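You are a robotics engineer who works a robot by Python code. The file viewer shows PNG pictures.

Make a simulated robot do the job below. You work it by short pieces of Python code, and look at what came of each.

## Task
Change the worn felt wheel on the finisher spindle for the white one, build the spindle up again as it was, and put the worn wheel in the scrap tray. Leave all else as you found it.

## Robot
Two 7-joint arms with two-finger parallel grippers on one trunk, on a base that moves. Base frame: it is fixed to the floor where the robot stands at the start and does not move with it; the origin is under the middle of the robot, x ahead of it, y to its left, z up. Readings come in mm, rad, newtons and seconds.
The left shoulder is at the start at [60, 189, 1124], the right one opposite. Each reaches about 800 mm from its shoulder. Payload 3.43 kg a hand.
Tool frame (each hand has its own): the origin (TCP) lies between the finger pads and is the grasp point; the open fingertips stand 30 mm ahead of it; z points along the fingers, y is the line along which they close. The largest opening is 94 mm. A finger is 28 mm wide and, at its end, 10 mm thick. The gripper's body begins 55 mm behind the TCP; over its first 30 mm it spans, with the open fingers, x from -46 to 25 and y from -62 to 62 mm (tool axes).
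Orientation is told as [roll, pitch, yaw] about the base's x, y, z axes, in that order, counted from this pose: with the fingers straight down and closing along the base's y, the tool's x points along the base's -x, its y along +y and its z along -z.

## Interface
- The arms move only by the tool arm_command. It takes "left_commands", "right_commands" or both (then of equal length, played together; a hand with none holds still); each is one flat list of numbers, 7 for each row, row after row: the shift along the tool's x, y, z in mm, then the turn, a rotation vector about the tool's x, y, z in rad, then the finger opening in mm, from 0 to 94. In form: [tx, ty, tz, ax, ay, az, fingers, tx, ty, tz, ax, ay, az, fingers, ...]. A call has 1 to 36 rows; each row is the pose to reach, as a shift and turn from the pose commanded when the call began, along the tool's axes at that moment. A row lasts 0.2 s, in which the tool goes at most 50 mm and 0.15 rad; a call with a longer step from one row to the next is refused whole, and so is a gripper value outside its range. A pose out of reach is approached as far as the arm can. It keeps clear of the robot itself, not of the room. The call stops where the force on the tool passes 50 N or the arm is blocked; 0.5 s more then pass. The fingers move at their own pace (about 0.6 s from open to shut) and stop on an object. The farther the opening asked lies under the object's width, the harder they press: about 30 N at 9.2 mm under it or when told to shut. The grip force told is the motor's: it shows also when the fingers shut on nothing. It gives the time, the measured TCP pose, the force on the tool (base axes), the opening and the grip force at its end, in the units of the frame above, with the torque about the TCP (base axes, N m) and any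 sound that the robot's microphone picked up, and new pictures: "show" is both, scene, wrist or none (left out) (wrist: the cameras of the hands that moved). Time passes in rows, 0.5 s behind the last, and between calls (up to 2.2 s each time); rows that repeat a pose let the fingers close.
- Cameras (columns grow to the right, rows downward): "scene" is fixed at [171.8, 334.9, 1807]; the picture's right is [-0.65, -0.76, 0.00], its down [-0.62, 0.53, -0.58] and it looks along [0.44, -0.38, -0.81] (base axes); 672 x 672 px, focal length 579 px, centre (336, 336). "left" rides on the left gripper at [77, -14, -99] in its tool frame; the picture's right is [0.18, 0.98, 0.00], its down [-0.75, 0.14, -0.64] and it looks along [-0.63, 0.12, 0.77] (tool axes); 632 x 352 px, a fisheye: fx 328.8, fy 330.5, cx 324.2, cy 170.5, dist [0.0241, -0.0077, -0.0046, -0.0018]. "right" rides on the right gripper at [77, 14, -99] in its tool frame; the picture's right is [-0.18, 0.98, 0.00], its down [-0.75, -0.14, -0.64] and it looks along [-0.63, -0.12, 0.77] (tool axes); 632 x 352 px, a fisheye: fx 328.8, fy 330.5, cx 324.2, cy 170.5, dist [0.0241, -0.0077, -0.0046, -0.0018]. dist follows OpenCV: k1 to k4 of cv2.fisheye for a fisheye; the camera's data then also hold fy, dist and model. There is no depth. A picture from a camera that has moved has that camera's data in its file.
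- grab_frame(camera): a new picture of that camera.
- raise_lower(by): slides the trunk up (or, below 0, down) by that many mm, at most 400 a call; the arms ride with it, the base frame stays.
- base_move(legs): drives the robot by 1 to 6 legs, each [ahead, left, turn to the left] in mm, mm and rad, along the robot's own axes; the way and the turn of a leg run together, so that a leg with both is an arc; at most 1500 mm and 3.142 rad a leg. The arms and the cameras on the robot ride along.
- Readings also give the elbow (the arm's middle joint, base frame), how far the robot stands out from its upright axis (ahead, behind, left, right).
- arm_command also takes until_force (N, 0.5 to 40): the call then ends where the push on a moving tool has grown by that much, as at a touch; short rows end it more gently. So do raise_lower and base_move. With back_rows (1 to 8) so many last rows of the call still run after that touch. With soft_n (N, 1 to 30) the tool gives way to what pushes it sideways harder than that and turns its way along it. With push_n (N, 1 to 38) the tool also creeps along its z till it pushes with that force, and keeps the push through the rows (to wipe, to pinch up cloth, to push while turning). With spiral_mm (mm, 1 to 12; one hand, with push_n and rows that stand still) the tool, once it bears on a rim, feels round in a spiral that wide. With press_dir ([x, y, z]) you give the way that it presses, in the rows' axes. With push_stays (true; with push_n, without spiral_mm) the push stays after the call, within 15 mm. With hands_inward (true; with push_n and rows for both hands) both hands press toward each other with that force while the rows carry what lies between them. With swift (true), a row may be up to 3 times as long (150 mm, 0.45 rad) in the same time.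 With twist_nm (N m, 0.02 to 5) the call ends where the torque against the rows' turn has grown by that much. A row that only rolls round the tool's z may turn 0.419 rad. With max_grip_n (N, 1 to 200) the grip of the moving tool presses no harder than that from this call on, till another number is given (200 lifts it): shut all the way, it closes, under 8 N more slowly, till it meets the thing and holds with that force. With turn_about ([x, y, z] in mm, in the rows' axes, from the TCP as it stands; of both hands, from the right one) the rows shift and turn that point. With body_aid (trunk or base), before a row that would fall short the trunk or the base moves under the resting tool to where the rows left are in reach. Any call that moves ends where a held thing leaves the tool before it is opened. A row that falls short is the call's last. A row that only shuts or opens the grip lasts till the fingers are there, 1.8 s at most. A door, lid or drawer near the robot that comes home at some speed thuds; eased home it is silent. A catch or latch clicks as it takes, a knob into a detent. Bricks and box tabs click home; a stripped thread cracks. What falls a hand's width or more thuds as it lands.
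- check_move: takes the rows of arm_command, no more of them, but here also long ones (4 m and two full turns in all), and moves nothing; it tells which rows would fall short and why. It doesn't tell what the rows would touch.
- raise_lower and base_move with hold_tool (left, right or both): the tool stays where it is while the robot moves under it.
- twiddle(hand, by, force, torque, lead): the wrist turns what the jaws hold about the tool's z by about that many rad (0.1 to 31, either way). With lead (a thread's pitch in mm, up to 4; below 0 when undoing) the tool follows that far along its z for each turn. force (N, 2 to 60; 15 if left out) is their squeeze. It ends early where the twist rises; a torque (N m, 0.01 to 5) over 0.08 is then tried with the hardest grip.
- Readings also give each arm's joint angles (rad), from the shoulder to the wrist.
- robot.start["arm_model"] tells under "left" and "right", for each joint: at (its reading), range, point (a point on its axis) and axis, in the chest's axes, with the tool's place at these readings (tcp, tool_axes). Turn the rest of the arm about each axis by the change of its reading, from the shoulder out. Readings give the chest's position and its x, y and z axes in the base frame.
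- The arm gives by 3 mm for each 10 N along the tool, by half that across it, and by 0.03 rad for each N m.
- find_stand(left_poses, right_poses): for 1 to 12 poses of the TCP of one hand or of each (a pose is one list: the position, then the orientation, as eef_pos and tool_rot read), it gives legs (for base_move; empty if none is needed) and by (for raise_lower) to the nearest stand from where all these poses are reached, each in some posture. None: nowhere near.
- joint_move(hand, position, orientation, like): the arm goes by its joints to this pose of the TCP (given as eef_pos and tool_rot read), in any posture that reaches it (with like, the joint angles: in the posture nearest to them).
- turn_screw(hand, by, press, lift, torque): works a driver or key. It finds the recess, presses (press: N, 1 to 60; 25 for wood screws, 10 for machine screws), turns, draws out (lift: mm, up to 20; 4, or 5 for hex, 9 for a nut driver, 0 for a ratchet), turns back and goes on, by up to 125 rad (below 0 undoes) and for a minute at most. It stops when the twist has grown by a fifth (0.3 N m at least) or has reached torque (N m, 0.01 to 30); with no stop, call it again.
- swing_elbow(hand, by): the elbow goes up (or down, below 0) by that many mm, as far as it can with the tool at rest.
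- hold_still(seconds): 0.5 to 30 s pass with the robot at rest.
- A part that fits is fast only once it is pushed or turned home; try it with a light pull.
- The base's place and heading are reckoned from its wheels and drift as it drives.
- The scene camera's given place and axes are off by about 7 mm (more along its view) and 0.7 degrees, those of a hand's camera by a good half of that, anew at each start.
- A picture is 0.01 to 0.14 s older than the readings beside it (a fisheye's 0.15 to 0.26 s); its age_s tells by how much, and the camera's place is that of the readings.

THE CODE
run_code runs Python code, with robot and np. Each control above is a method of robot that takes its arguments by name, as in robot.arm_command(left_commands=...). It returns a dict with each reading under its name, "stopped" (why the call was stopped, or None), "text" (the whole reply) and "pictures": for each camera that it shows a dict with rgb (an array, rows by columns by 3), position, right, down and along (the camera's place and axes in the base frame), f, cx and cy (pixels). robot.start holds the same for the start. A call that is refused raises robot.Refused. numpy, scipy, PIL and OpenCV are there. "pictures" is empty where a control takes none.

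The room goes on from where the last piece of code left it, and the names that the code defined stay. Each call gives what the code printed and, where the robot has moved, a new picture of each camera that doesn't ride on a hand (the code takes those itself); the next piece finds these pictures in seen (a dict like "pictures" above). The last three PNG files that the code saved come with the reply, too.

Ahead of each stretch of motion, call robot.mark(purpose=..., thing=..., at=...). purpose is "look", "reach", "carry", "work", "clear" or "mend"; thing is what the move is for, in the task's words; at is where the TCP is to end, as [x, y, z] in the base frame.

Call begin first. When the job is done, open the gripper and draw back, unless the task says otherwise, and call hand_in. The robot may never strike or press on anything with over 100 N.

Request:
begin()

```text
The code runs in /workdir/runs/start0.
clock: 0.0
left_eef_pos: [348.8, -28.3, 1077.1]
left_tool_rot: [0.001, 0.0, 0.0]
left_contact_force: [0.0, 0.7, 0.2]
left_wrist_torque: [0.01, 0.02, -0.02]
left_gripper_width: 94.3
left_gripper_force: 0.0
left_joint angles: [-0.642, 0.278, 0.019, 1.92, 0.0, 0.925, 0.642]
left_elbow: [159.8, 115.2, 1416.1]
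right_eef_pos: [298.1, -372.2, 1064.6]
right_tool_rot: [0.002, 0.0, 0.001]
right_contact_force: [0.5, -0.5, 0.0]
right_wrist_torque: [0.0, 0.02, -0.03]
right_gripper_width: 94.0
right_gripper_force: 0.1
right_joint angles: [0.654, 0.04, 0.197, 2.079, 0.0, 0.826, -0.654]
right_elbow: [121.0, -235.0, 1429.2]
trunk travel left (down, up): [-696.0, 294.0]
robot x, y, heading: [1.2, 0.6, 0.004]
stands out: [403.0, 230.0, 280.0, 435.0]
chest position: [1.1, -1.7, 1123.7]
chest axes: [[1.0, 0.0, -0.0008], [0.0, 1.0, 0.001], [0.0008, -0.001, 1.0]]
at 0 s; pictures: scene
```

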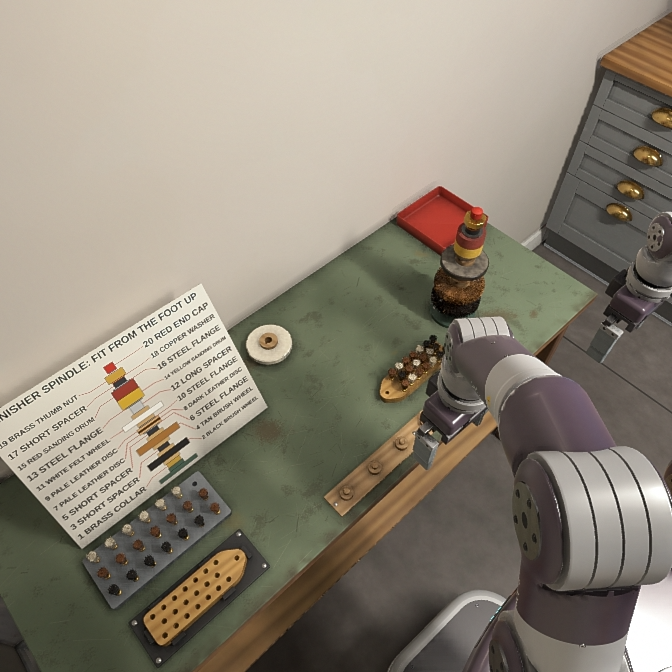

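```python
from PIL import Image
import cv2, json
print(robot.start.keys())
S=robot.start['pictures']['scene']
print({k:v for k,v in S.items() if k!='rgb'})
im=Image.fromarray(S['rgb'])
im.crop((0,270,290,560)).resize((1160,1160),Image.LANCZOS).save('a.png')
im.crop((360,170,540,420)).resize((900,1250),Image.LANCZOS).save('b.png')
L=robot.grab_frame(camera='left');R=robot.grab_frame(camera='right')
print(L.keys())
print(robot.start['arm_model'])
```

```text
dict_keys(['stopped', 'text', 'clock', 'left_eef_pos', 'left_tool_rot', 'left_contact_force', 'left_wrist_torque', 'left_gripper_width', 'left_gripper_force', 'left_joint angles', 'left_elbow', 'right_eef_pos', 'right_tool_rot', 'right_contact_force', 'right_wrist_torque', 'right_gripper_width', 'right_gripper_force', 'right_joint angles', 'right_elbow', 'trunk travel left (down, up)', 'robot x, y, heading', 'stands out', 'chest position', 'chest axes', 'pictures', 'arm_model'])
{'position': array([ 171.8,  334.9, 1807. ]), 'right': array([-0.6478, -0.7618,  0.    ]), 'down': array([-0.6194,  0.5266, -0.5822]), 'along': array([ 0.4436, -0.3771, -0.813 ]), 'f': 579.1, 'cx': 336.0, 'cy': 336.0, 'age_s': 0.106}
dict_keys(['stopped', 'text', 'taken', 'pictures'])
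{'left': {'at': [-0.64158, 0.27733, 0.01902, 1.92004, 0.0, 0.9252, 0.64158], 'range': [[-2.25147, 2.25147], [-0.31416, 2.70526], [-0.45379, 1.65806], [0.03491, 2.56563], [-2.86234, 2.86234], [-2.00713, 0.95993], [-3.00197, 3.00197]], 'point': [[59.2, 189.8, -99.7], [59.1, 189.9, 0.3], [93.8, 164.1, 153.0], [157.4, 116.6, 294.8], [229.5, 62.8, 270.6], [347.3, -25.3, 160.1], [347.3, -25.4, 90.1]], 'axis': [[-0.0008, 0.001, 1.0], [0.5985, 0.8011, -0.0003], [0.5985, 0.8011, -0.0003], [0.5985, 0.8011, -0.0003], [-0.6404, 0.4786, 0.6006], [0.5985, 0.8011, -0.0003], [-0.0008, 0.001, 1.0]], 'slides': [False, False, False, False, False, False, False], 'tcp': [347.4, -25.5, -44.9], 'tool_axes': [[-1.0, 0.0, -0.0008], [0.0, 1.0, -0.001], [0.0008, -0.001, -1.0]]}, 'right': {'at': [0.6552, 0.04032, 0.19635, 2.07869, -0.00017, 0.82624, -0.65502], 'range': [[-2.25147, 2.25147], [-0.31416, 2.70526], [-0.45379, 1.65806], [0.03491, 2.56563], [-2.86234, 2.86234], [-2.00713, 0.95993], [-3.00197, 3.00197]], 'point': [[59.2, -187.8, -99.4], [59.1, -187.7, 0.6], [64.0, -191.5, 159.3], [120.2, -234.5, 305.6], [189.3, -287.7, 272.5], [296.6, -370.2, 148.1], [296.7, -370.3, 78.1]], 'axis': [[0.0008, -0.001, -1.0], [0.6094, 0.7929, -0.0003], [0.6094, 0.7929, -0.0003], [0.6094, 0.7929, -0.0003], [0.5837, -0.4488, -0.6767], [0.6093, 0.7929, -0.0004], [0.0008, -0.0011, -1.0]], 'slides': [False, False, False, False, False, False, False], 'tcp': [296.8, -370.4, -56.9], 'tool_axes': [[-1.0, 0.0001, -0.0008], [0.0001, 1.0, -0.0011], [0.0008, -0.0011, -1.0]]}}
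at 0 s; pictures: a.png, b.png
```

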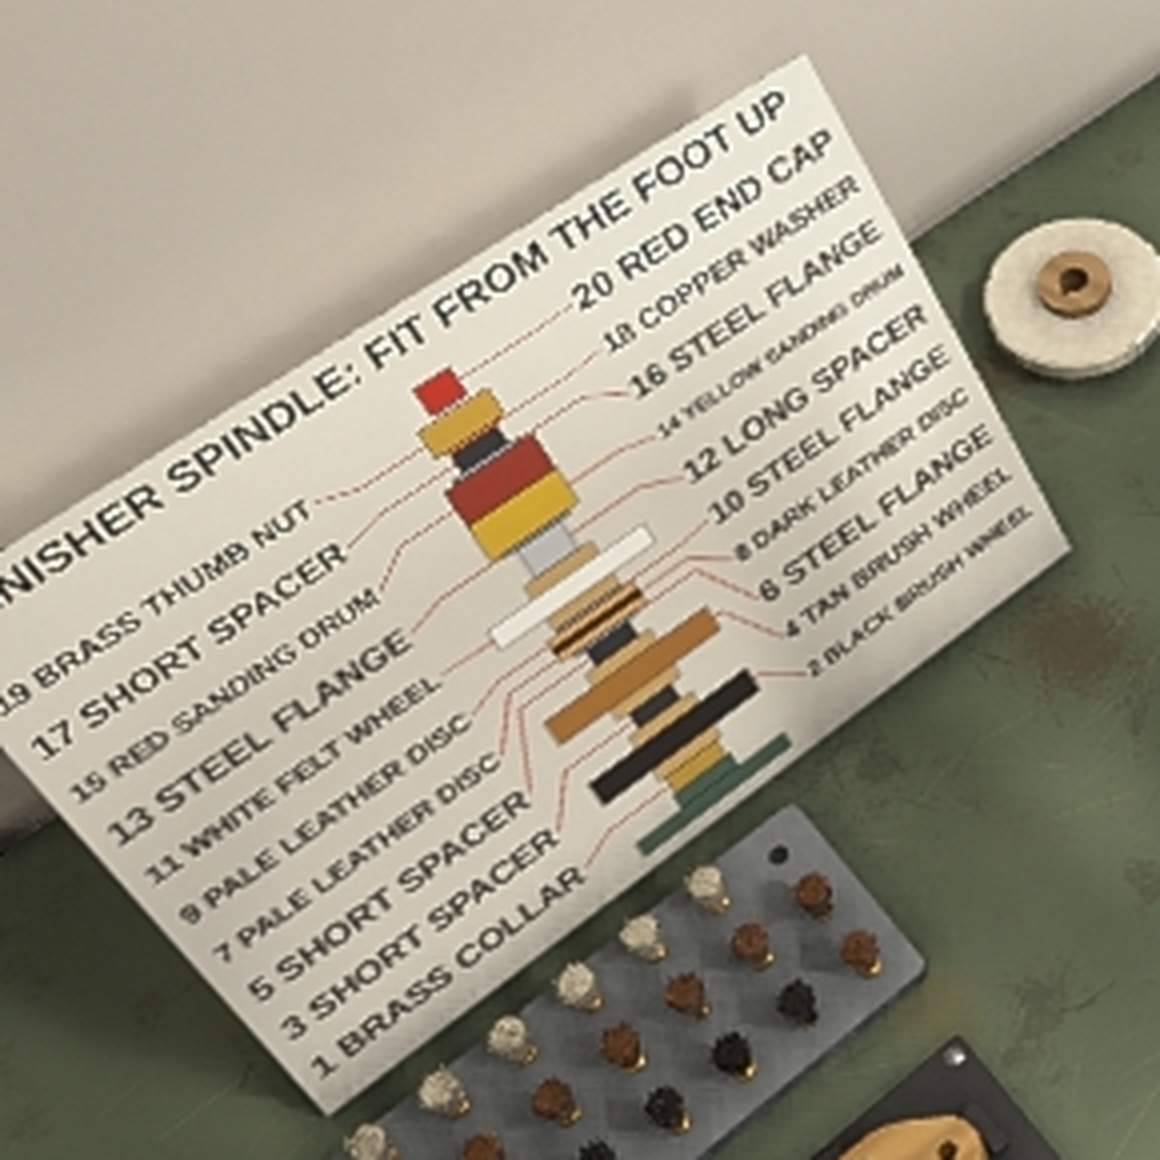

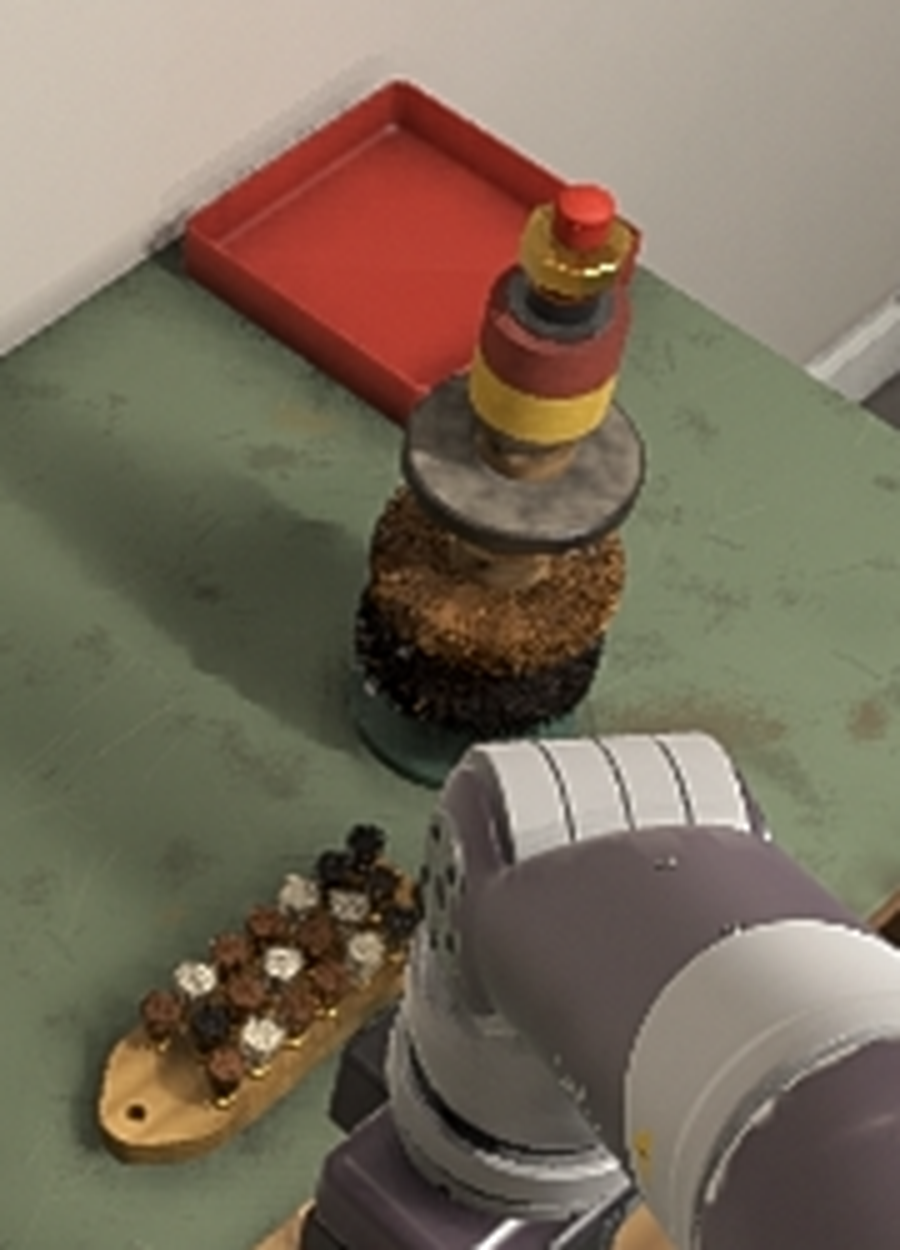

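```python
for n,P in (('left',L),('right',R)):
    p=P['pictures'][n]
    print({k:v for k,v in p.items() if k!='rgb'})
    Image.fromarray(p['rgb']).resize((1264,704),Image.LANCZOS).save(n+'.png')
im.crop((300,380,480,540)).resize((1080,960),Image.LANCZOS).save('a.png')
```

```text
{'position': array([ 270.5,  -42.5, 1175.3]), 'right': array([-1.842e-01,  9.829e-01,  7.000e-04]), 'down': array([0.7548, 0.141 , 0.6406]), 'along': array([ 0.6296,  0.1187, -0.7678]), 'f': 328.8, 'cx': 324.2, 'cy': 170.5, 'fy': 330.5, 'dist': array([ 0.0241, -0.0077, -0.0046, -0.0018]), 'model': 'fisheye', 'age_s': 0.191}
{'position': array([ 221.1, -357.4, 1164.3]), 'right': array([1.857e-01, 9.826e-01, 4.000e-04]), 'down': array([ 0.7536, -0.1427,  0.6415]), 'along': array([ 0.6305, -0.1188, -0.767 ]), 'f': 328.8, 'cx': 324.2, 'cy': 170.5, 'fy': 330.5, 'dist': array([ 0.0241, -0.0077, -0.0046, -0.0018]), 'model': 'fisheye', 'age_s': 0.229}
at 0 s; pictures: left.png, right.png, a.png
```

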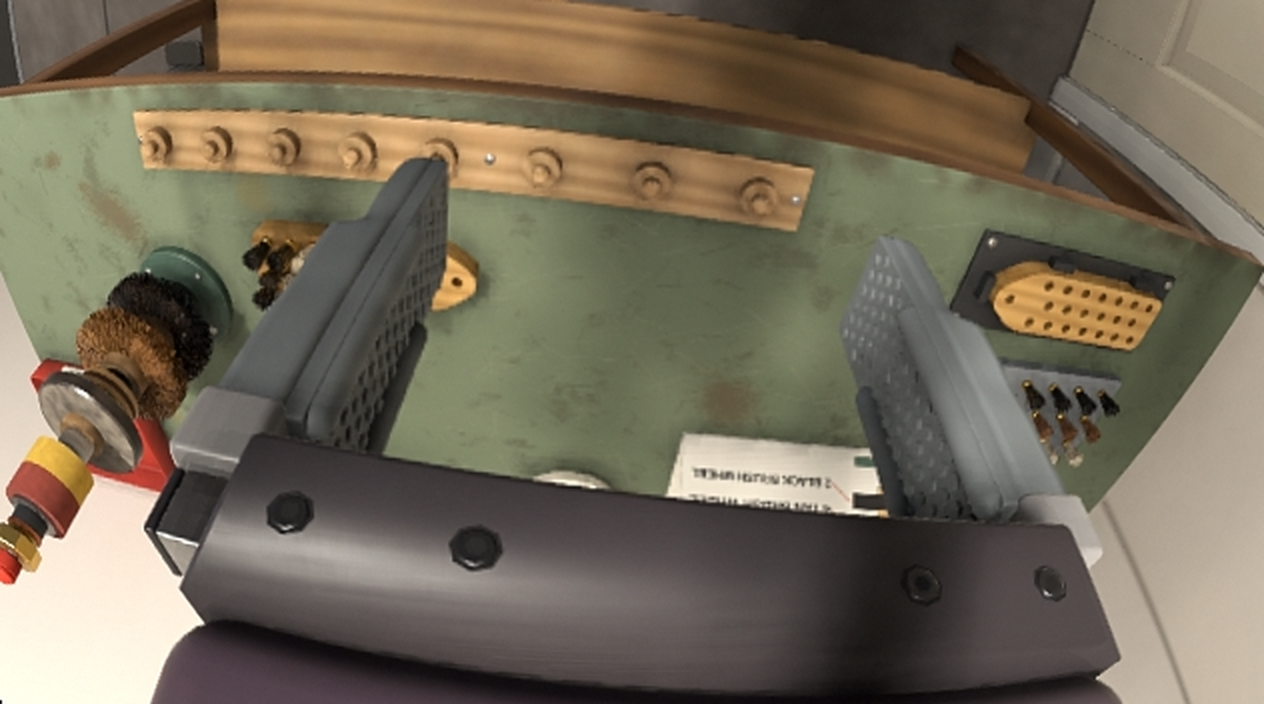

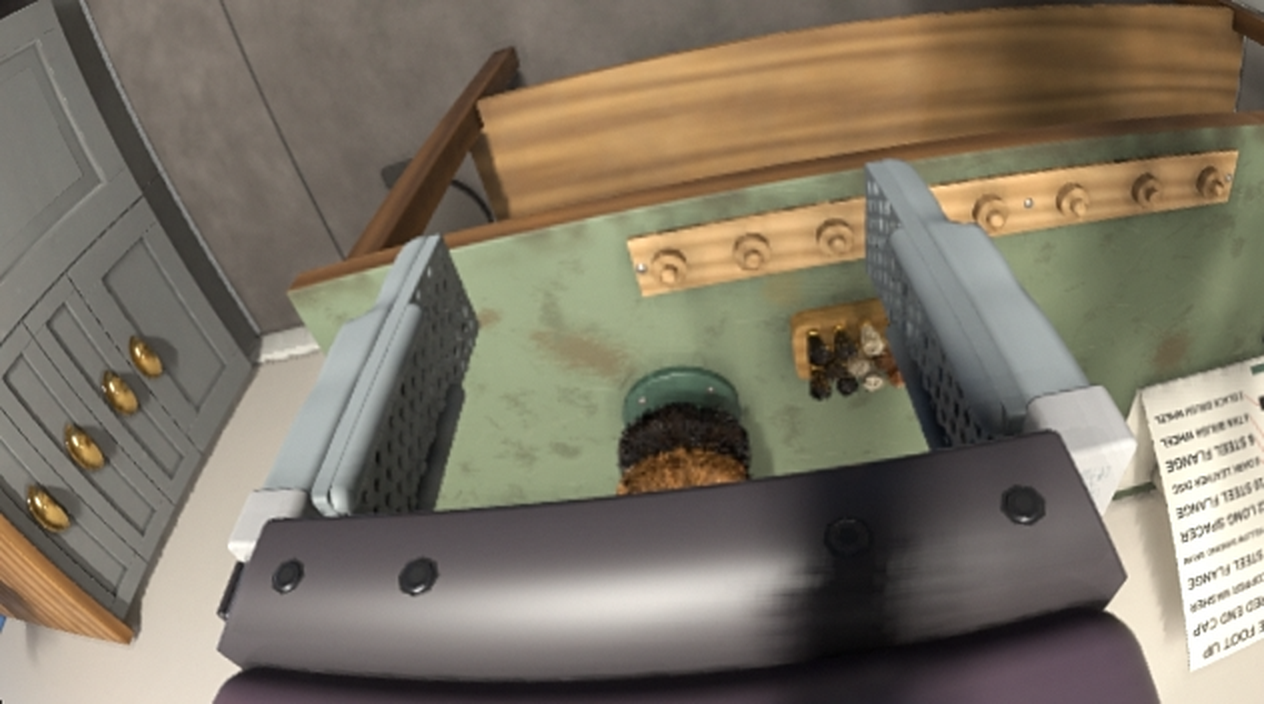

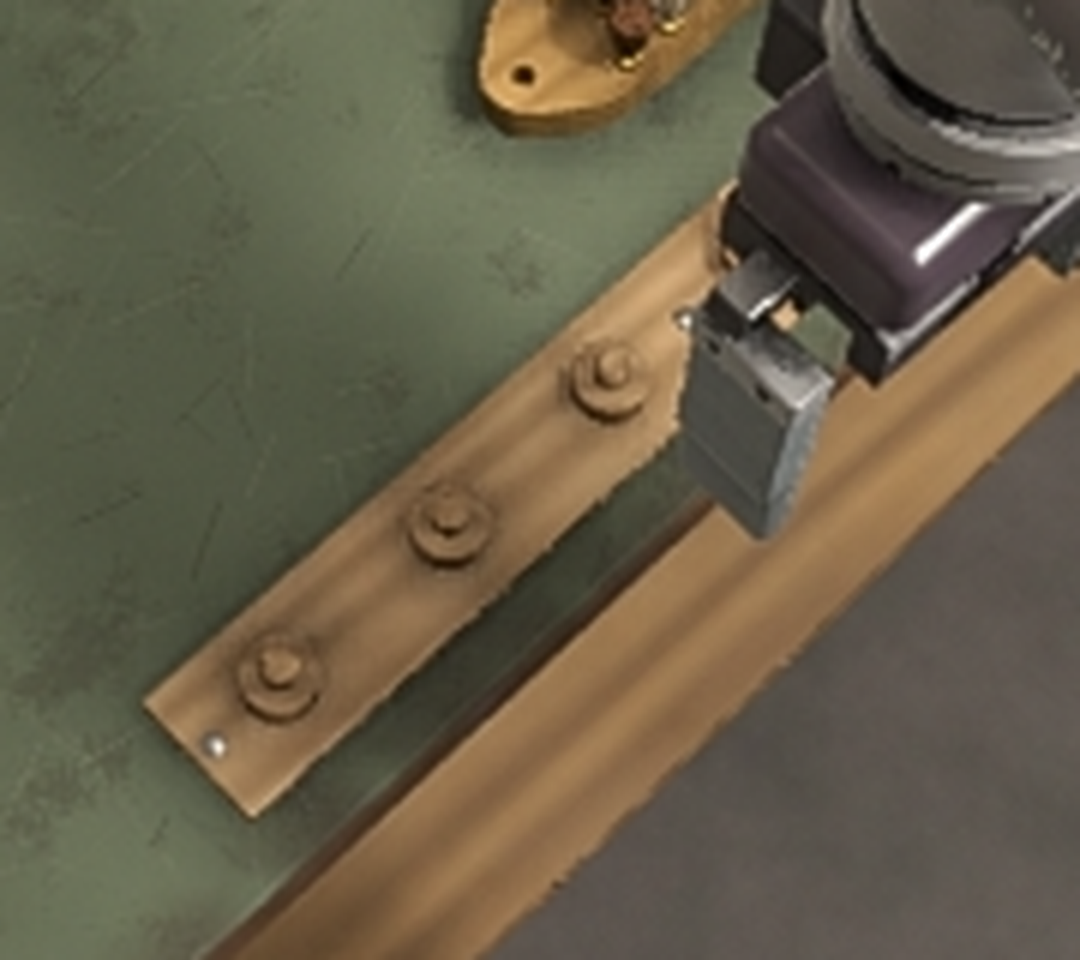

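```python
from scipy.spatial.transform import Rotation as Rot
def ray(p,u,v):
    if 'dist' in p:
        x=(u-p['cx'])/p['f']; y=(v-p['cy'])/p['fy']
        td=np.hypot(x,y); k=p['dist']; t=td
        for _ in range(20):
            t2=t*t
            f=t*(1+k[0]*t2+k[1]*t2**2+k[2]*t2**3+k[3]*t2**4)-td
            df=1+3*k[0]*t2+5*k[1]*t2**2+7*k[2]*t2**3+9*k[3]*t2**4
            t-=f/df
        s=np.sin(t)/max(td,1e-12)
        d=p['right']*x*s+p['down']*y*s+p['along']*np.cos(t)
    else:
        d=p['right']*(u-p['cx'])/p['f']+p['down']*(v-p['cy'])/p['f']+p['along']
    return np.array(p['position'],float),d/np.linalg.norm(d)
def proj(p,X):
    X=np.atleast_2d(np.array(X,float))-p['position']
    a=X@p['right'];b=X@p['down'];c=X@p['along']
    if 'dist' in p:
        r=np.hypot(a,b);t=np.arctan2(r,c);k=p['dist'];t2=t*t
        td=t*(1+k[0]*t2+k[1]*t2**2+k[2]*t2**3+k[3]*t2**4)
        s=td/np.maximum(r,1e-9)
        o=np.c_[p['cx']+p['f']*a*s,p['cy']+p['fy']*b*s]
    else:
        o=np.c_[p['cx']+p['f']*a/c,p['cy']+p['f']*b/c]
    return o
def tri(rays):
    A=np.zeros((3,3));b=np.zeros(3)
    for o,d in rays:
        M=np.eye(3)-np.outer(d,d);A+=M;b+=M@o
    X=np.linalg.solve(A,b)
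    return X,[round(float(np.linalg.norm(np.cross(X-o,d))),1) for o,d in rays]
def onz(p,u,v,z):
    o,d=ray(p,u,v);return o+d*(z-o[2])/d[2]
np.set_printoptions(precision=1,suppress=True,linewidth=160)
PL0=L['pictures']['left'];PR0=R['pictures']['right']
def l2(u,v): return ray(PL0,(u-.5)/2,(v-.5)/2)
def r2(u,v): return ray(PR0,(u-.5)/2,(v-.5)/2)
def sa(u,v): return ray(S,300+(u+.5)/6-.5,380+(v+.5)/6-.5)
def sb(u,v): return ray(S,360+(u+.5)/5-.5,170+(v+.5)/5-.5)
print('screw left',tri([l2(795,200),r2(1228,178),sa(215,745)]))
print('screw mid',tri([l2(489,159),r2(1028,203),sa(684,320)]))
print('rail corner',tri([l2(812,168),r2(1238,151),sa(252,815)]))
print('rail corner2',tri([l2(799,229),r2(1227,202),sa(146,705)]))
print('rail corner3',tri([l2(134,113),r2(627,241)]))
print('rail corner4',tri([l2(143,168),r2(643,296)]))
print('peg8 top',tri([l2(759,204),r2(1219,187),sa(280,665)]))
print('peg7 top',tri([l2(652,185),r2(1151,191),sa(449,512)]))
print('peg6 top',tri([l2(541,174),r2(1077,204),sa(613,367)]))
print('peg1 top',tri([l2(149,150),r2(669,273)]))
print('peg2 top',tri([l2(211,151),r2(751,257)]))
print('peg3 top',tri([l2(278,153),r2(836,242)]))
print('cap top',tri([l2(4,575),sb(586,207)]))
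print('felt centre',tri([l2(84,428),sb(524,452)]))
print('brush hole',tri([l2(457,282),sb(136,1112)]))
print('table corner',tri([r2(290,290),ray(S,597,294)]))
```

```text
screw left (array([457.1,  96.9, 768.8]), [1.5, 3.7, 5.1])
screw mid (array([ 465.9, -115. ,  765.9]), [1.9, 3.0, 4.9])
rail corner (array([432.3, 102.3, 767.8]), [0.6, 3.2, 3.7])
rail corner2 (array([480.3, 105.6, 768.5]), [1.8, 5.0, 4.9])
rail corner3 (array([ 456.5, -417.6,  762.2]), [0.9, 0.9])
rail corner4 (array([ 503.2, -415. ,  766.3]), [0.7, 0.7])
peg8 top (array([457.4,  69.2, 784.7]), [2.1, 1.7, 3.8])
peg7 top (array([460.8,  -4.3, 778.7]), [1.7, 0.9, 2.3])
peg6 top (array([464.2, -78.2, 779.9]), [2.2, 1.8, 3.8])
peg1 top (array([ 478.2, -391.4,  780.2]), [0.1, 0.1])
peg2 top (array([ 478.3, -332.6,  775.6]), [0.1, 0.1])
peg3 top (array([ 474.7, -271.6,  777.4]), [0.1, 0.1])
cap top (array([ 621.4, -391.9, 1069.8]), [1.6, 1.6])
felt centre (array([ 620. , -392.6,  939.3]), [2.7, 2.7])
brush hole (array([ 557.5, -129.4,  786.1]), [2.8, 2.8])
table corner (array([ 438.2, -692.1,  767.2]), [2.6, 2.6])
at 0 s; pictures: none, as the robot has not moved
```

```python
ZB=758
def sc(u,v): return ((u+.5)/4-.5,270+(v+.5)/4-.5)
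BR=onz(S,*sc(1072,548),ZB);BL=onz(S,*sc(328,1115),ZB)
e=(BR-BL)/np.linalg.norm(BR-BL)
o,d=ray(S,*sc(805,55)); t=((BR-o)@e)/(d@e); TR=o+t*d
up=(TR-BR); print(BR,BL,TR,np.linalg.norm(up),np.linalg.norm(BR-BL)); Hh=np.linalg.norm(up); up/=Hh
W=np.linalg.norm(BR-BL)
k=5
xs,ys=np.meshgrid(np.arange(0,W*k)/k,np.arange(0,Hh*k)/k)
P=BL+xs.reshape(-1,1)*e+(Hh-ys.reshape(-1,1))*up
uv=proj(S,P).astype(np.float32)
out=cv2.remap(S['rgb'],uv[:,0].reshape(xs.shape),uv[:,1].reshape(xs.shape),cv2.INTER_LANCZOS4)
Image.fromarray(out).save('a.png')
print('white hub',onz(S,268.5,340.5,ZB+28))
for uv_ in [(440,186),(398,215),(487,217),(444,247)]: print('tray',onz(S,*uv_,ZB+22))
print('wall/back edge',onz(S,395,220,ZB),onz(S,240,325,ZB))
print('front edge',onz(S,597,294,ZB),onz(S,195,670,ZB))
im.crop((235,310,305,380)).resize((980,980),Image.LANCZOS).save('b.png')
Image.fromarray(PL0['rgb']).crop((0,110,130,310)).resize((910,1400),Image.LANCZOS).save('c.png')
```

```text
[699.3  70.4 758. ] [683.8 488.8 758. ] [ 853.4   76.1 1011.2] 296.4602898168802 418.77882847089137
white hub [814.1 -20.1 786. ]
tray [ 928.2 -673.7  780. ]
tray [ 920.  -509.9  780. ]
tray [ 767.2 -678.2  780. ]
tray [ 765.1 -516.9  780. ]
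wall/back edge [ 927.5 -509.   758. ] [907.9  -6.3 758. ]
front edge [ 439.3 -697.6  758. ] [394.7 437.3 758. ]
at 0 s; pictures: b.png, c.png
```

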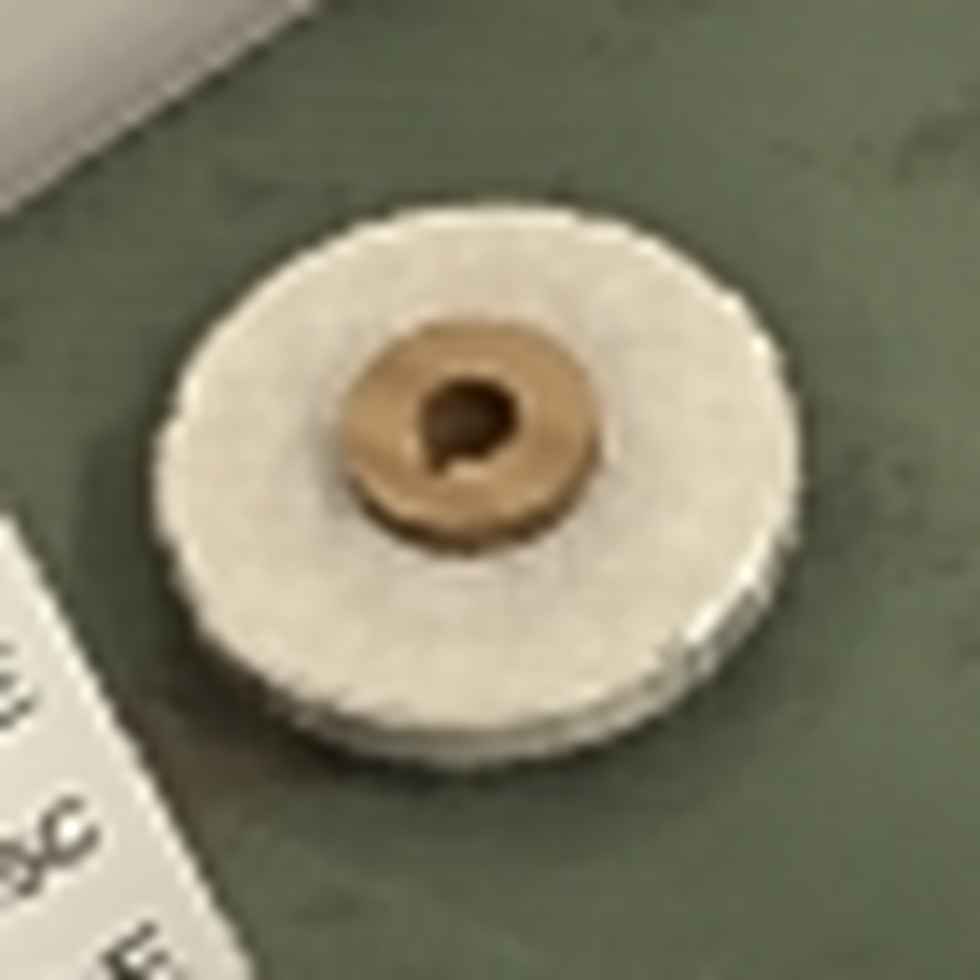

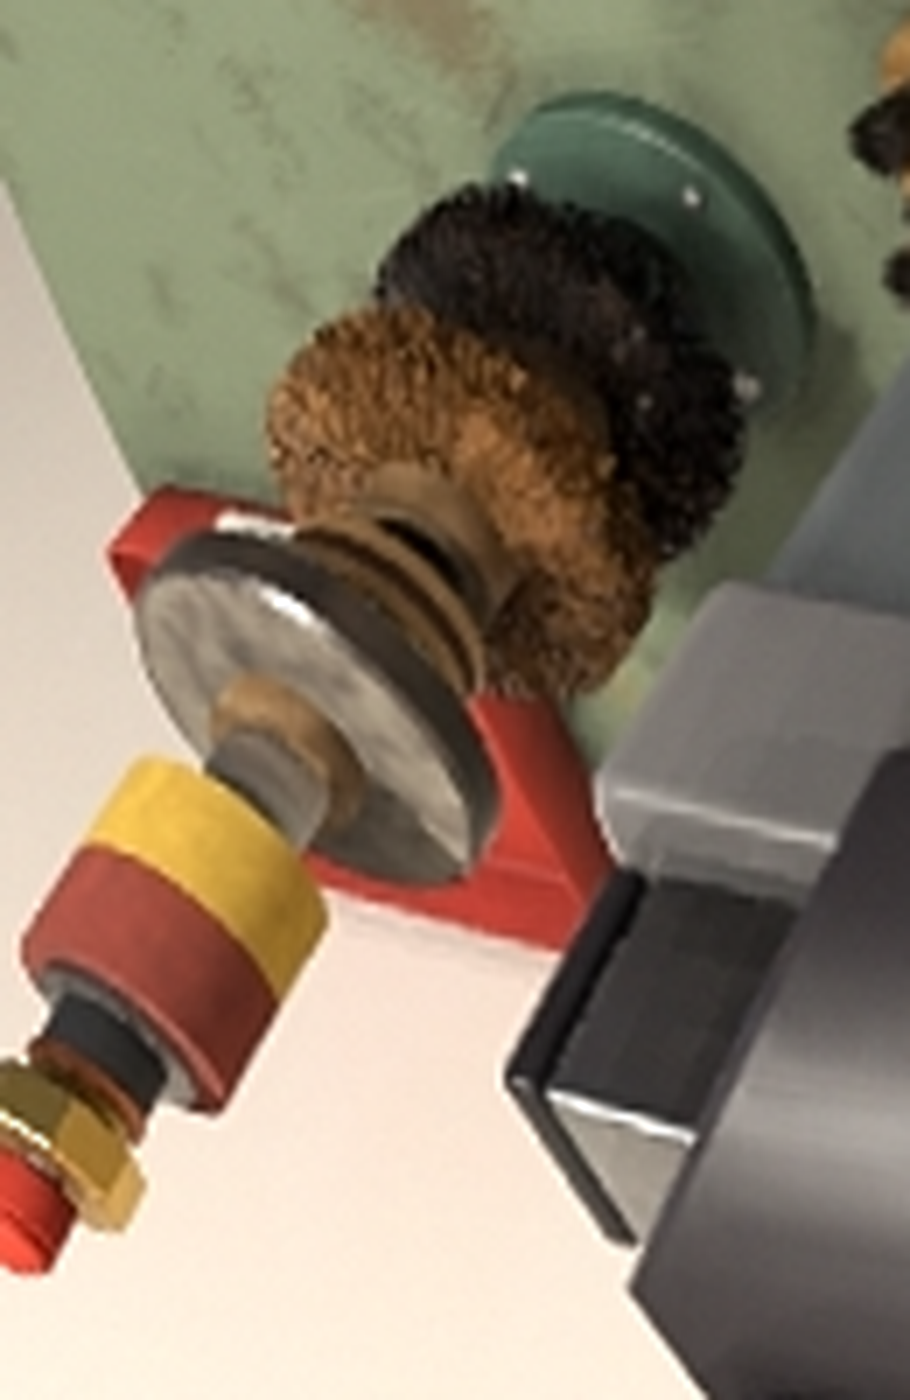

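```python
Image.fromarray(out).crop((700,150,1400,1450)).save('chart.png')
# more scene frames for averaging (robot at rest)
fr=[robot.grab_frame(camera='scene')['pictures']['scene']['rgb'].astype(float) for _ in range(6)]
Savg=dict(S); Savg['rgb']=np.clip(np.mean(fr,0),0,255).astype(np.uint8)
Image.fromarray(Savg['rgb']).crop((430,195,510,335)).resize((720,1260),Image.LANCZOS).save('b.png')
```

```text
at 0 s; pictures: chart.png, b.png
```

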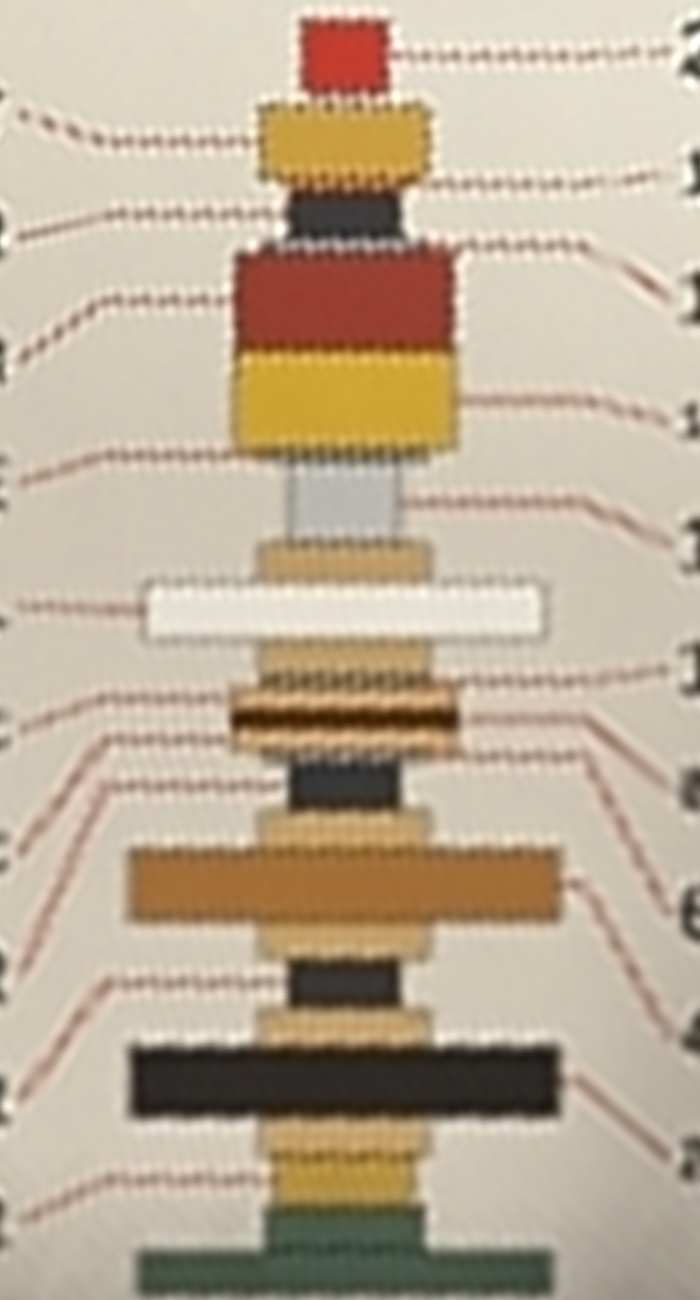

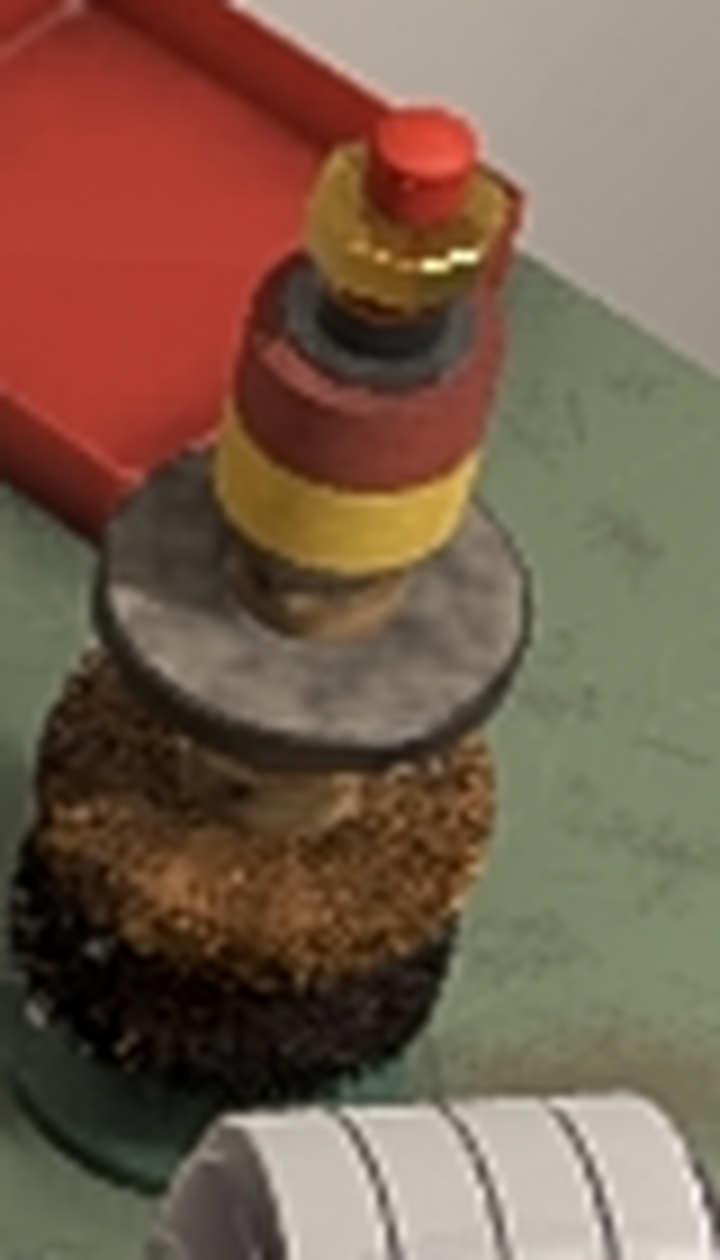

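```python
for z in (150,200,250,300,350):
    print(z,onz(S,470,591,z),onz(S,390,668,z),onz(S,505,600,z))
# shelf corners / legs
print('shelf corner R',tri([l2(216,8),r2(480,100)]))
print('leg foot R',onz(PR0,514/2,55/2,0), 'leg foot L',onz(PL0,955/2,52/2,0))
print('shelf corner L',tri([l2(1030,100),r2(1233,10)]))
AM=robot.start['arm_model']
def fk(hand,q):
    m=AM[hand];Rm=np.eye(3);t=np.zeros(3);pts=[]
    for i in range(7):
        a=np.array(m['axis'][i]);a=a/np.linalg.norm(a);p=np.array(m['point'][i])
        pts.append(Rm@p+t)
        Ri=Rot.from_rotvec(a*(q[i]-m['at'][i])).as_matrix()
        t=Rm@(p-Ri@p)+t;Rm=Rm@Ri
    return Rm@np.array(m['tcp'])+t,Rm@np.array(m['tool_axes']).T,np.array(pts)
R0=np.diag([-1.,1,-1])
def Rrpy(rpy): return Rot.from_euler('xyz',rpy).as_matrix()@R0
def rpy_of(Rm): return Rot.from_matrix(Rm@R0.T).as_euler('xyz')
def ori(tilt,yaw): return Rrpy([0,-np.radians(tilt),np.radians(yaw)])
print(np.round(ori(50,0),2))
from scipy.optimize import least_squares
def ik(hand,pos,Rm,chest,q0=None,w=0.02):
    m=AM[hand];lo,hi=np.array(m['range']).T
    q0=np.array(m['at']) if q0 is None else np.array(q0)
    def f(q):
        p,Rq,_=fk(hand,q)
        return np.r_[(p+chest-pos)/100,Rot.from_matrix(Rq@Rm.T).as_rotvec(),w*0.05*(q-(lo+hi)/2)]
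    s=least_squares(f,np.clip(q0,lo+.031,hi-.031),bounds=(lo+.03,hi-.03))
    r=f(s.x);return s.x,np.linalg.norm(r[:3])*100,np.linalg.norm(r[3:6])
print(robot.find_stand(right_poses=[[620,-392,1125,0,0,0],[620,-392,1010,0,0,0],[478,-391,810,0,0,0],[464,-78,810,0,0,0]])['text'])
Image.fromarray(Savg['rgb']).crop((340,480,560,672)).resize((880,768),Image.LANCZOS).save('b.png')
```

```text
150 [ 204.3 -163.3  150. ] [212.4 123.6 150. ] [ 129.1 -217.2  150. ]
200 [ 203.3 -148.2  200. ] [211.2 130.  200. ] [ 130.3 -200.6  200. ]
250 [ 202.3 -133.2  250. ] [209.9 136.4 250. ] [ 131.6 -183.9  250. ]
300 [ 201.3 -118.2  300. ] [208.7 142.7 300. ] [ 132.9 -167.3  300. ]
350 [ 200.4 -103.1  350. ] [207.5 149.1 350. ] [ 134.2 -150.6  350. ]
shelf corner R (array([ 479.5, -646.5,  286. ]), [11.1, 11.1])
leg foot R [ 481.2 -650.8    0. ] leg foot L [433.5 577.7   0. ]
shelf corner L (array([423.8, 574. , 292.9]), [1.9, 1.9])
[[-0.6  0.   0.8]
 [ 0.   1.   0. ]
 [-0.8  0.  -0.6]]
legs: [[150.0, -75.0, 0.0]]
by: 200.0
at 0 s; pictures: scene, b.png
```

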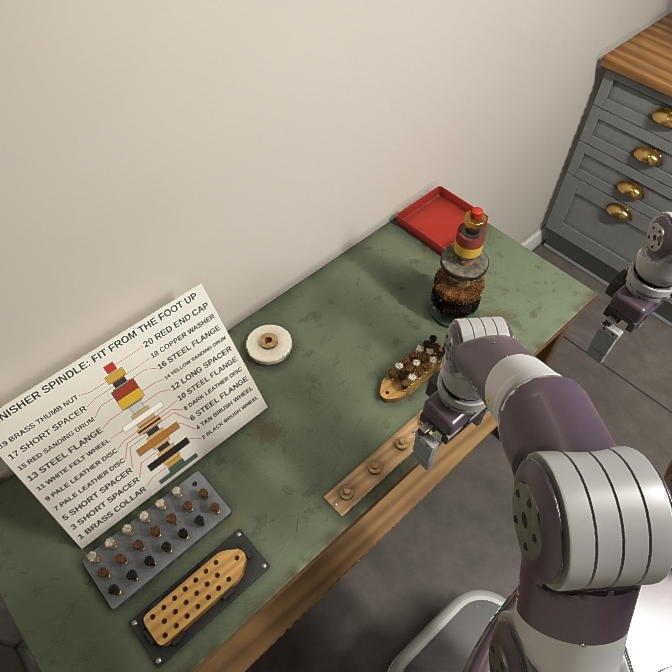

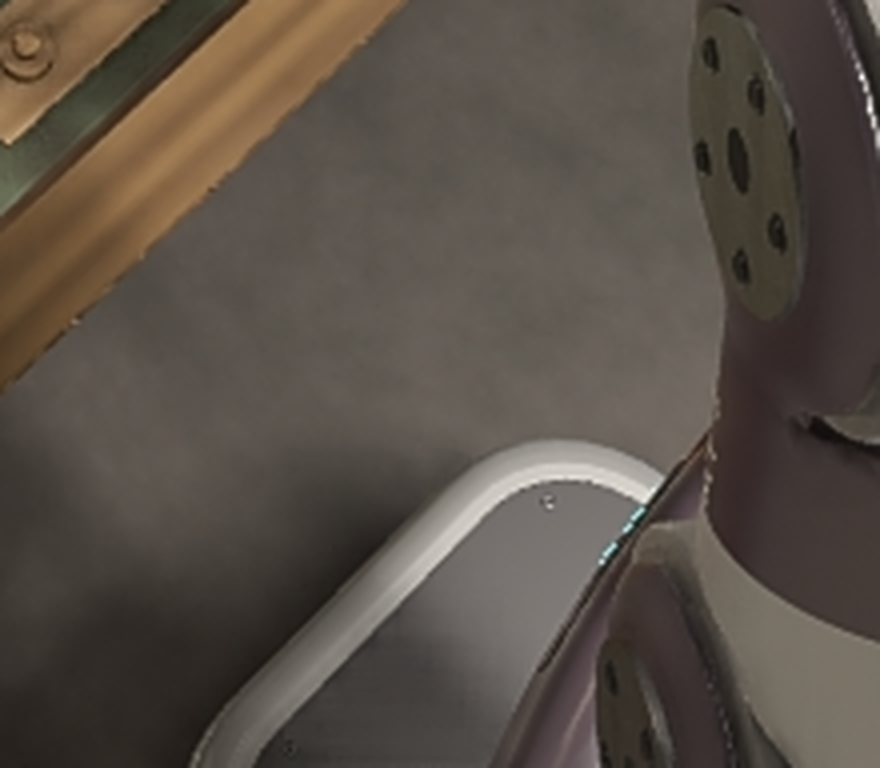

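```python
def test(bx,by,dz,poses,hand='right'):
    ch=np.array([bx,by,1123.7+dz]);out=[]
    for n,p,t,y in poses:
        best=None
        for q0 in (None,[0,.8,.5,1.0,0,0,0],[0,.2,.1,2.3,0,-.8,0]):
            q,ep,er=ik(hand,np.array(p,float),ori(t,y),ch,q0)
            if best is None or ep+100*er<best[1]+100*best[2]-.2: best=(q,ep,er)
        out.append((n,round(best[1],1),round(best[2],3),np.round(best[0],2).tolist()))
    return out
top=[('sp hi',(620,-392,1130),0,0),('sp lo',(620,-392,1010),0,0),('p1',(478,-391,800),0,0),('p1 y90',(478,-391,800),0,60),('p3',(474,-271,800),0,0),('p6',(464,-78,800),0,60)]
til=[('sp hi',(620,-392,1115),55,-10),('sp lo',(620,-392,955),55,-10),('sp lo+',(620,-392,955),55,40),('sp lo-',(620,-392,955),55,-60),('p7',(461,-4,795),55,40),('p8',(457,69,795),55,40),('white',(805,-24,805),55,26),('tray',(830,-585,810),55,-22)]
for st in [(130,-130,130),(130,-130,30)]:
    print(st)
    for r in test(*st,top+til): print('  ',r)
```

```text
(130, -130, 130)
   ('sp hi', np.float64(0.0), np.float64(0.0), [0.17, 0.51, 0.24, 1.54, 0.0, 0.86, -0.17])
   ('sp lo', np.float64(0.0), np.float64(0.0), [0.17, 0.72, 0.33, 1.51, 0.0, 0.58, -0.17])
   ('p1', np.float64(0.0), np.float64(0.0), [0.25, 1.07, 0.62, 1.56, -0.01, -0.11, -0.24])
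   ('p1 y90', np.float64(0.0), np.float64(0.0), [0.25, 1.06, 0.63, 1.55, -0.01, -0.1, -1.29])
   ('p3', np.float64(0.0), np.float64(0.0), [-0.16, 1.06, 0.64, 1.58, -0.01, -0.14, 0.17])
   ('p6', np.float64(0.0), np.float64(0.0), [-0.72, 1.15, 0.51, 1.37, 0.01, 0.11, -0.34])
   ('sp hi', np.float64(0.0), np.float64(0.0), [0.17, 0.26, 0.57, 2.11, 0.01, -0.75, -0.0])
   ('sp lo', np.float64(0.0), np.float64(0.0), [0.17, 0.73, 0.79, 1.73, 0.01, -1.08, 0.0])
   ('sp lo+', np.float64(0.0), np.float64(0.0), [0.54, 0.94, 0.48, 1.62, -1.31, -0.93, 0.12])
   ('sp lo-', np.float64(0.0), np.float64(0.0), [-0.2, 0.94, 0.48, 1.61, 1.33, -0.93, -0.13])
   ('p7', np.float64(0.0), np.float64(0.0), [-0.96, 1.31, 0.79, 1.25, 0.24, -1.16, 0.06])
   ('p8', np.float64(0.0), np.float64(0.0), [-1.11, 1.38, 0.64, 1.15, 0.4, -0.98, 0.01])
   ('white', np.float64(18.0), np.float64(0.01), [-0.44, 2.15, -0.22, 0.34, -0.06, -0.1, 0.06])
   ('tray', np.float64(25.5), np.float64(0.017), [0.4, 2.13, -0.22, 0.34, -0.07, -0.09, 0.07])
(130, -130, 30)
   ('sp hi', np.float64(3.2), np.float64(0.124), [0.17, 0.51, -0.22, 1.79, 0.0, 0.93, -0.17])
   ('sp lo', np.float64(0.0), np.float64(0.0), [0.17, 0.54, 0.26, 1.55, 0.0, 0.8, -0.17])
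   ('p1', np.float64(0.0), np.float64(0.0), [0.25, 0.71, 0.65, 1.79, -0.11, -0.01, -0.14])
   ('p1 y90', np.float64(0.0), np.float64(0.0), [0.25, 0.69, 0.67, 1.78, -0.65, -0.0, -0.65])
   ('p3', np.float64(0.0), np.float64(0.0), [-0.16, 0.74, 0.58, 1.88, -0.02, -0.06, 0.18])
   ('p6', np.float64(0.0), np.float64(0.0), [-0.72, 0.84, 0.5, 1.62, 0.01, 0.19, -0.34])
   ('sp hi', np.float64(0.0), np.float64(0.0), [0.17, 0.02, 0.39, 2.18, 0.01, -0.41, -0.01])
   ('sp lo', np.float64(0.0), np.float64(0.0), [0.17, 0.42, 0.67, 2.0, 0.01, -0.91, 0.0])
   ('sp lo+', np.float64(0.0), np.float64(0.0), [0.54, 0.08, 1.52, 0.94, 1.43, 0.9, -2.38])
   ('sp lo-', np.float64(0.0), np.float64(0.0), [-0.2, 0.67, 0.39, 1.83, 1.43, -0.9, -0.3])
   ('p7', np.float64(0.0), np.float64(0.0), [-0.96, 0.92, 0.85, 1.59, 0.23, -1.17, 0.06])
   ('p8', np.float64(0.0), np.float64(0.0), [-1.11, 1.0, 0.71, 1.46, 0.4, -0.99, 0.02])
   ('white', np.float64(0.0), np.float64(0.0), [-0.44, 1.53, 0.17, 0.72, -0.04, -0.25, 0.03])
   ('tray', np.float64(0.0), np.float64(0.0), [0.4, 1.59, 0.11, 0.66, -0.07, -0.18, 0.06])
at 0 s; pictures: none, as the robot has not moved
```

```python
robot.mark(purpose='reach',thing='red end cap on the finisher spindle',at=[428,-502,1195])
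r=robot.raise_lower(by=130); print(r['text'])
def grab(cam,n=1):
    ps=[robot.grab_frame(camera=cam)['pictures'][cam] for _ in range(n)]
    p=dict(ps[-1]); p['rgb']=np.clip(np.mean([q['rgb'].astype(float) for q in ps],0)+.5,0,255).astype(np.uint8); return p
PL1=grab('left',2);PR1=grab('right',2);S1=grab('scene')
r=robot.base_move(legs=[[130,-130,0]]); print(r['text'])
PL2=grab('left',2);PR2=grab('right',2);S2=grab('scene',2)
print(S1['position'],S2['position'])
def show(p,name,k=2,box=None):
    i=Image.fromarray(p['rgb'])
    if box: i=i.crop(box)
    i.resize((int(i.width*k),int(i.height*k)),Image.LANCZOS).save(name+'.png')
show(PL2,'left');show(PR2,'right')
```

```text
clock: 2.1
left_eef_pos: [349.1, -27.0, 1206.4]
left_tool_rot: [0.001, 0.002, 0.0]
left_contact_force: [0.0, 0.3, -0.6]
left_wrist_torque: [0.0, -0.02, 0.02]
left_gripper_width: 94.3
left_gripper_force: 0.2
left_joint angles: [-0.642, 0.274, 0.031, 1.915, 0.0, 0.922, 0.642]
left_elbow: [157.1, 114.0, 1545.1]
right_eef_pos: [297.8, -372.9, 1194.2]
right_tool_rot: [0.002, 0.001, 0.001]
right_contact_force: [-0.4, 0.2, 0.4]
right_wrist_torque: [0.01, -0.02, -0.03]
right_gripper_width: 94.0
right_gripper_force: 0.0
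right_joint angles: [0.656, 0.054, 0.175, 2.094, 0.0, 0.82, -0.656]
right_elbow: [120.4, -238.7, 1559.4]
trunk travel left (down, up): [-826.0, 164.0]
robot x, y, heading: [1.2, 0.6, 0.004]
stands out: [403.0, 230.0, 279.0, 435.0]
chest position: [0.6, -2.3, 1253.3]
chest axes: [[1.0, 0.0, -0.001], [0.0, 1.0, 0.0011], [0.001, -0.0011, 1.0]]
clock: 4.3
left_eef_pos: [478.6, -159.6, 1207.0]
left_tool_rot: [0.001, 0.002, 0.0]
left_contact_force: [0.1, -0.4, 0.3]
left_wrist_torque: [-0.01, -0.01, -0.01]
left_gripper_width: 94.3
left_gripper_force: 0.1
left_joint angles: [-0.641, 0.272, 0.031, 1.915, 0.0, 0.925, 0.641]
left_elbow: [287.3, -16.9, 1548.4]
right_eef_pos: [428.6, -506.3, 1194.6]
right_tool_rot: [0.002, 0.001, 0.001]
right_contact_force: [-0.9, -0.6, 0.1]
right_wrist_torque: [-0.03, -0.01, -0.02]
right_gripper_width: 94.0
right_gripper_force: 0.2
right_joint angles: [0.656, 0.054, 0.173, 2.093, 0.0, 0.822, -0.656]
right_elbow: [249.9, -370.6, 1558.9]
trunk travel left (down, up): [-826.0, 164.0]
robot x, y, heading: [130.7, -132.2, 0.001]
stands out: [403.0, 230.0, 279.0, 435.0]
chest position: [130.1, -135.1, 1254.3]
chest axes: [[1.0, 0.0003, -0.0011], [-0.0003, 1.0, 0.0012], [0.0011, -0.0012, 1.0]]
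[ 171.8  334.9 1807. ] [ 171.8  334.9 1807. ]
at 4 s; pictures: scene, left.png, right.png
```

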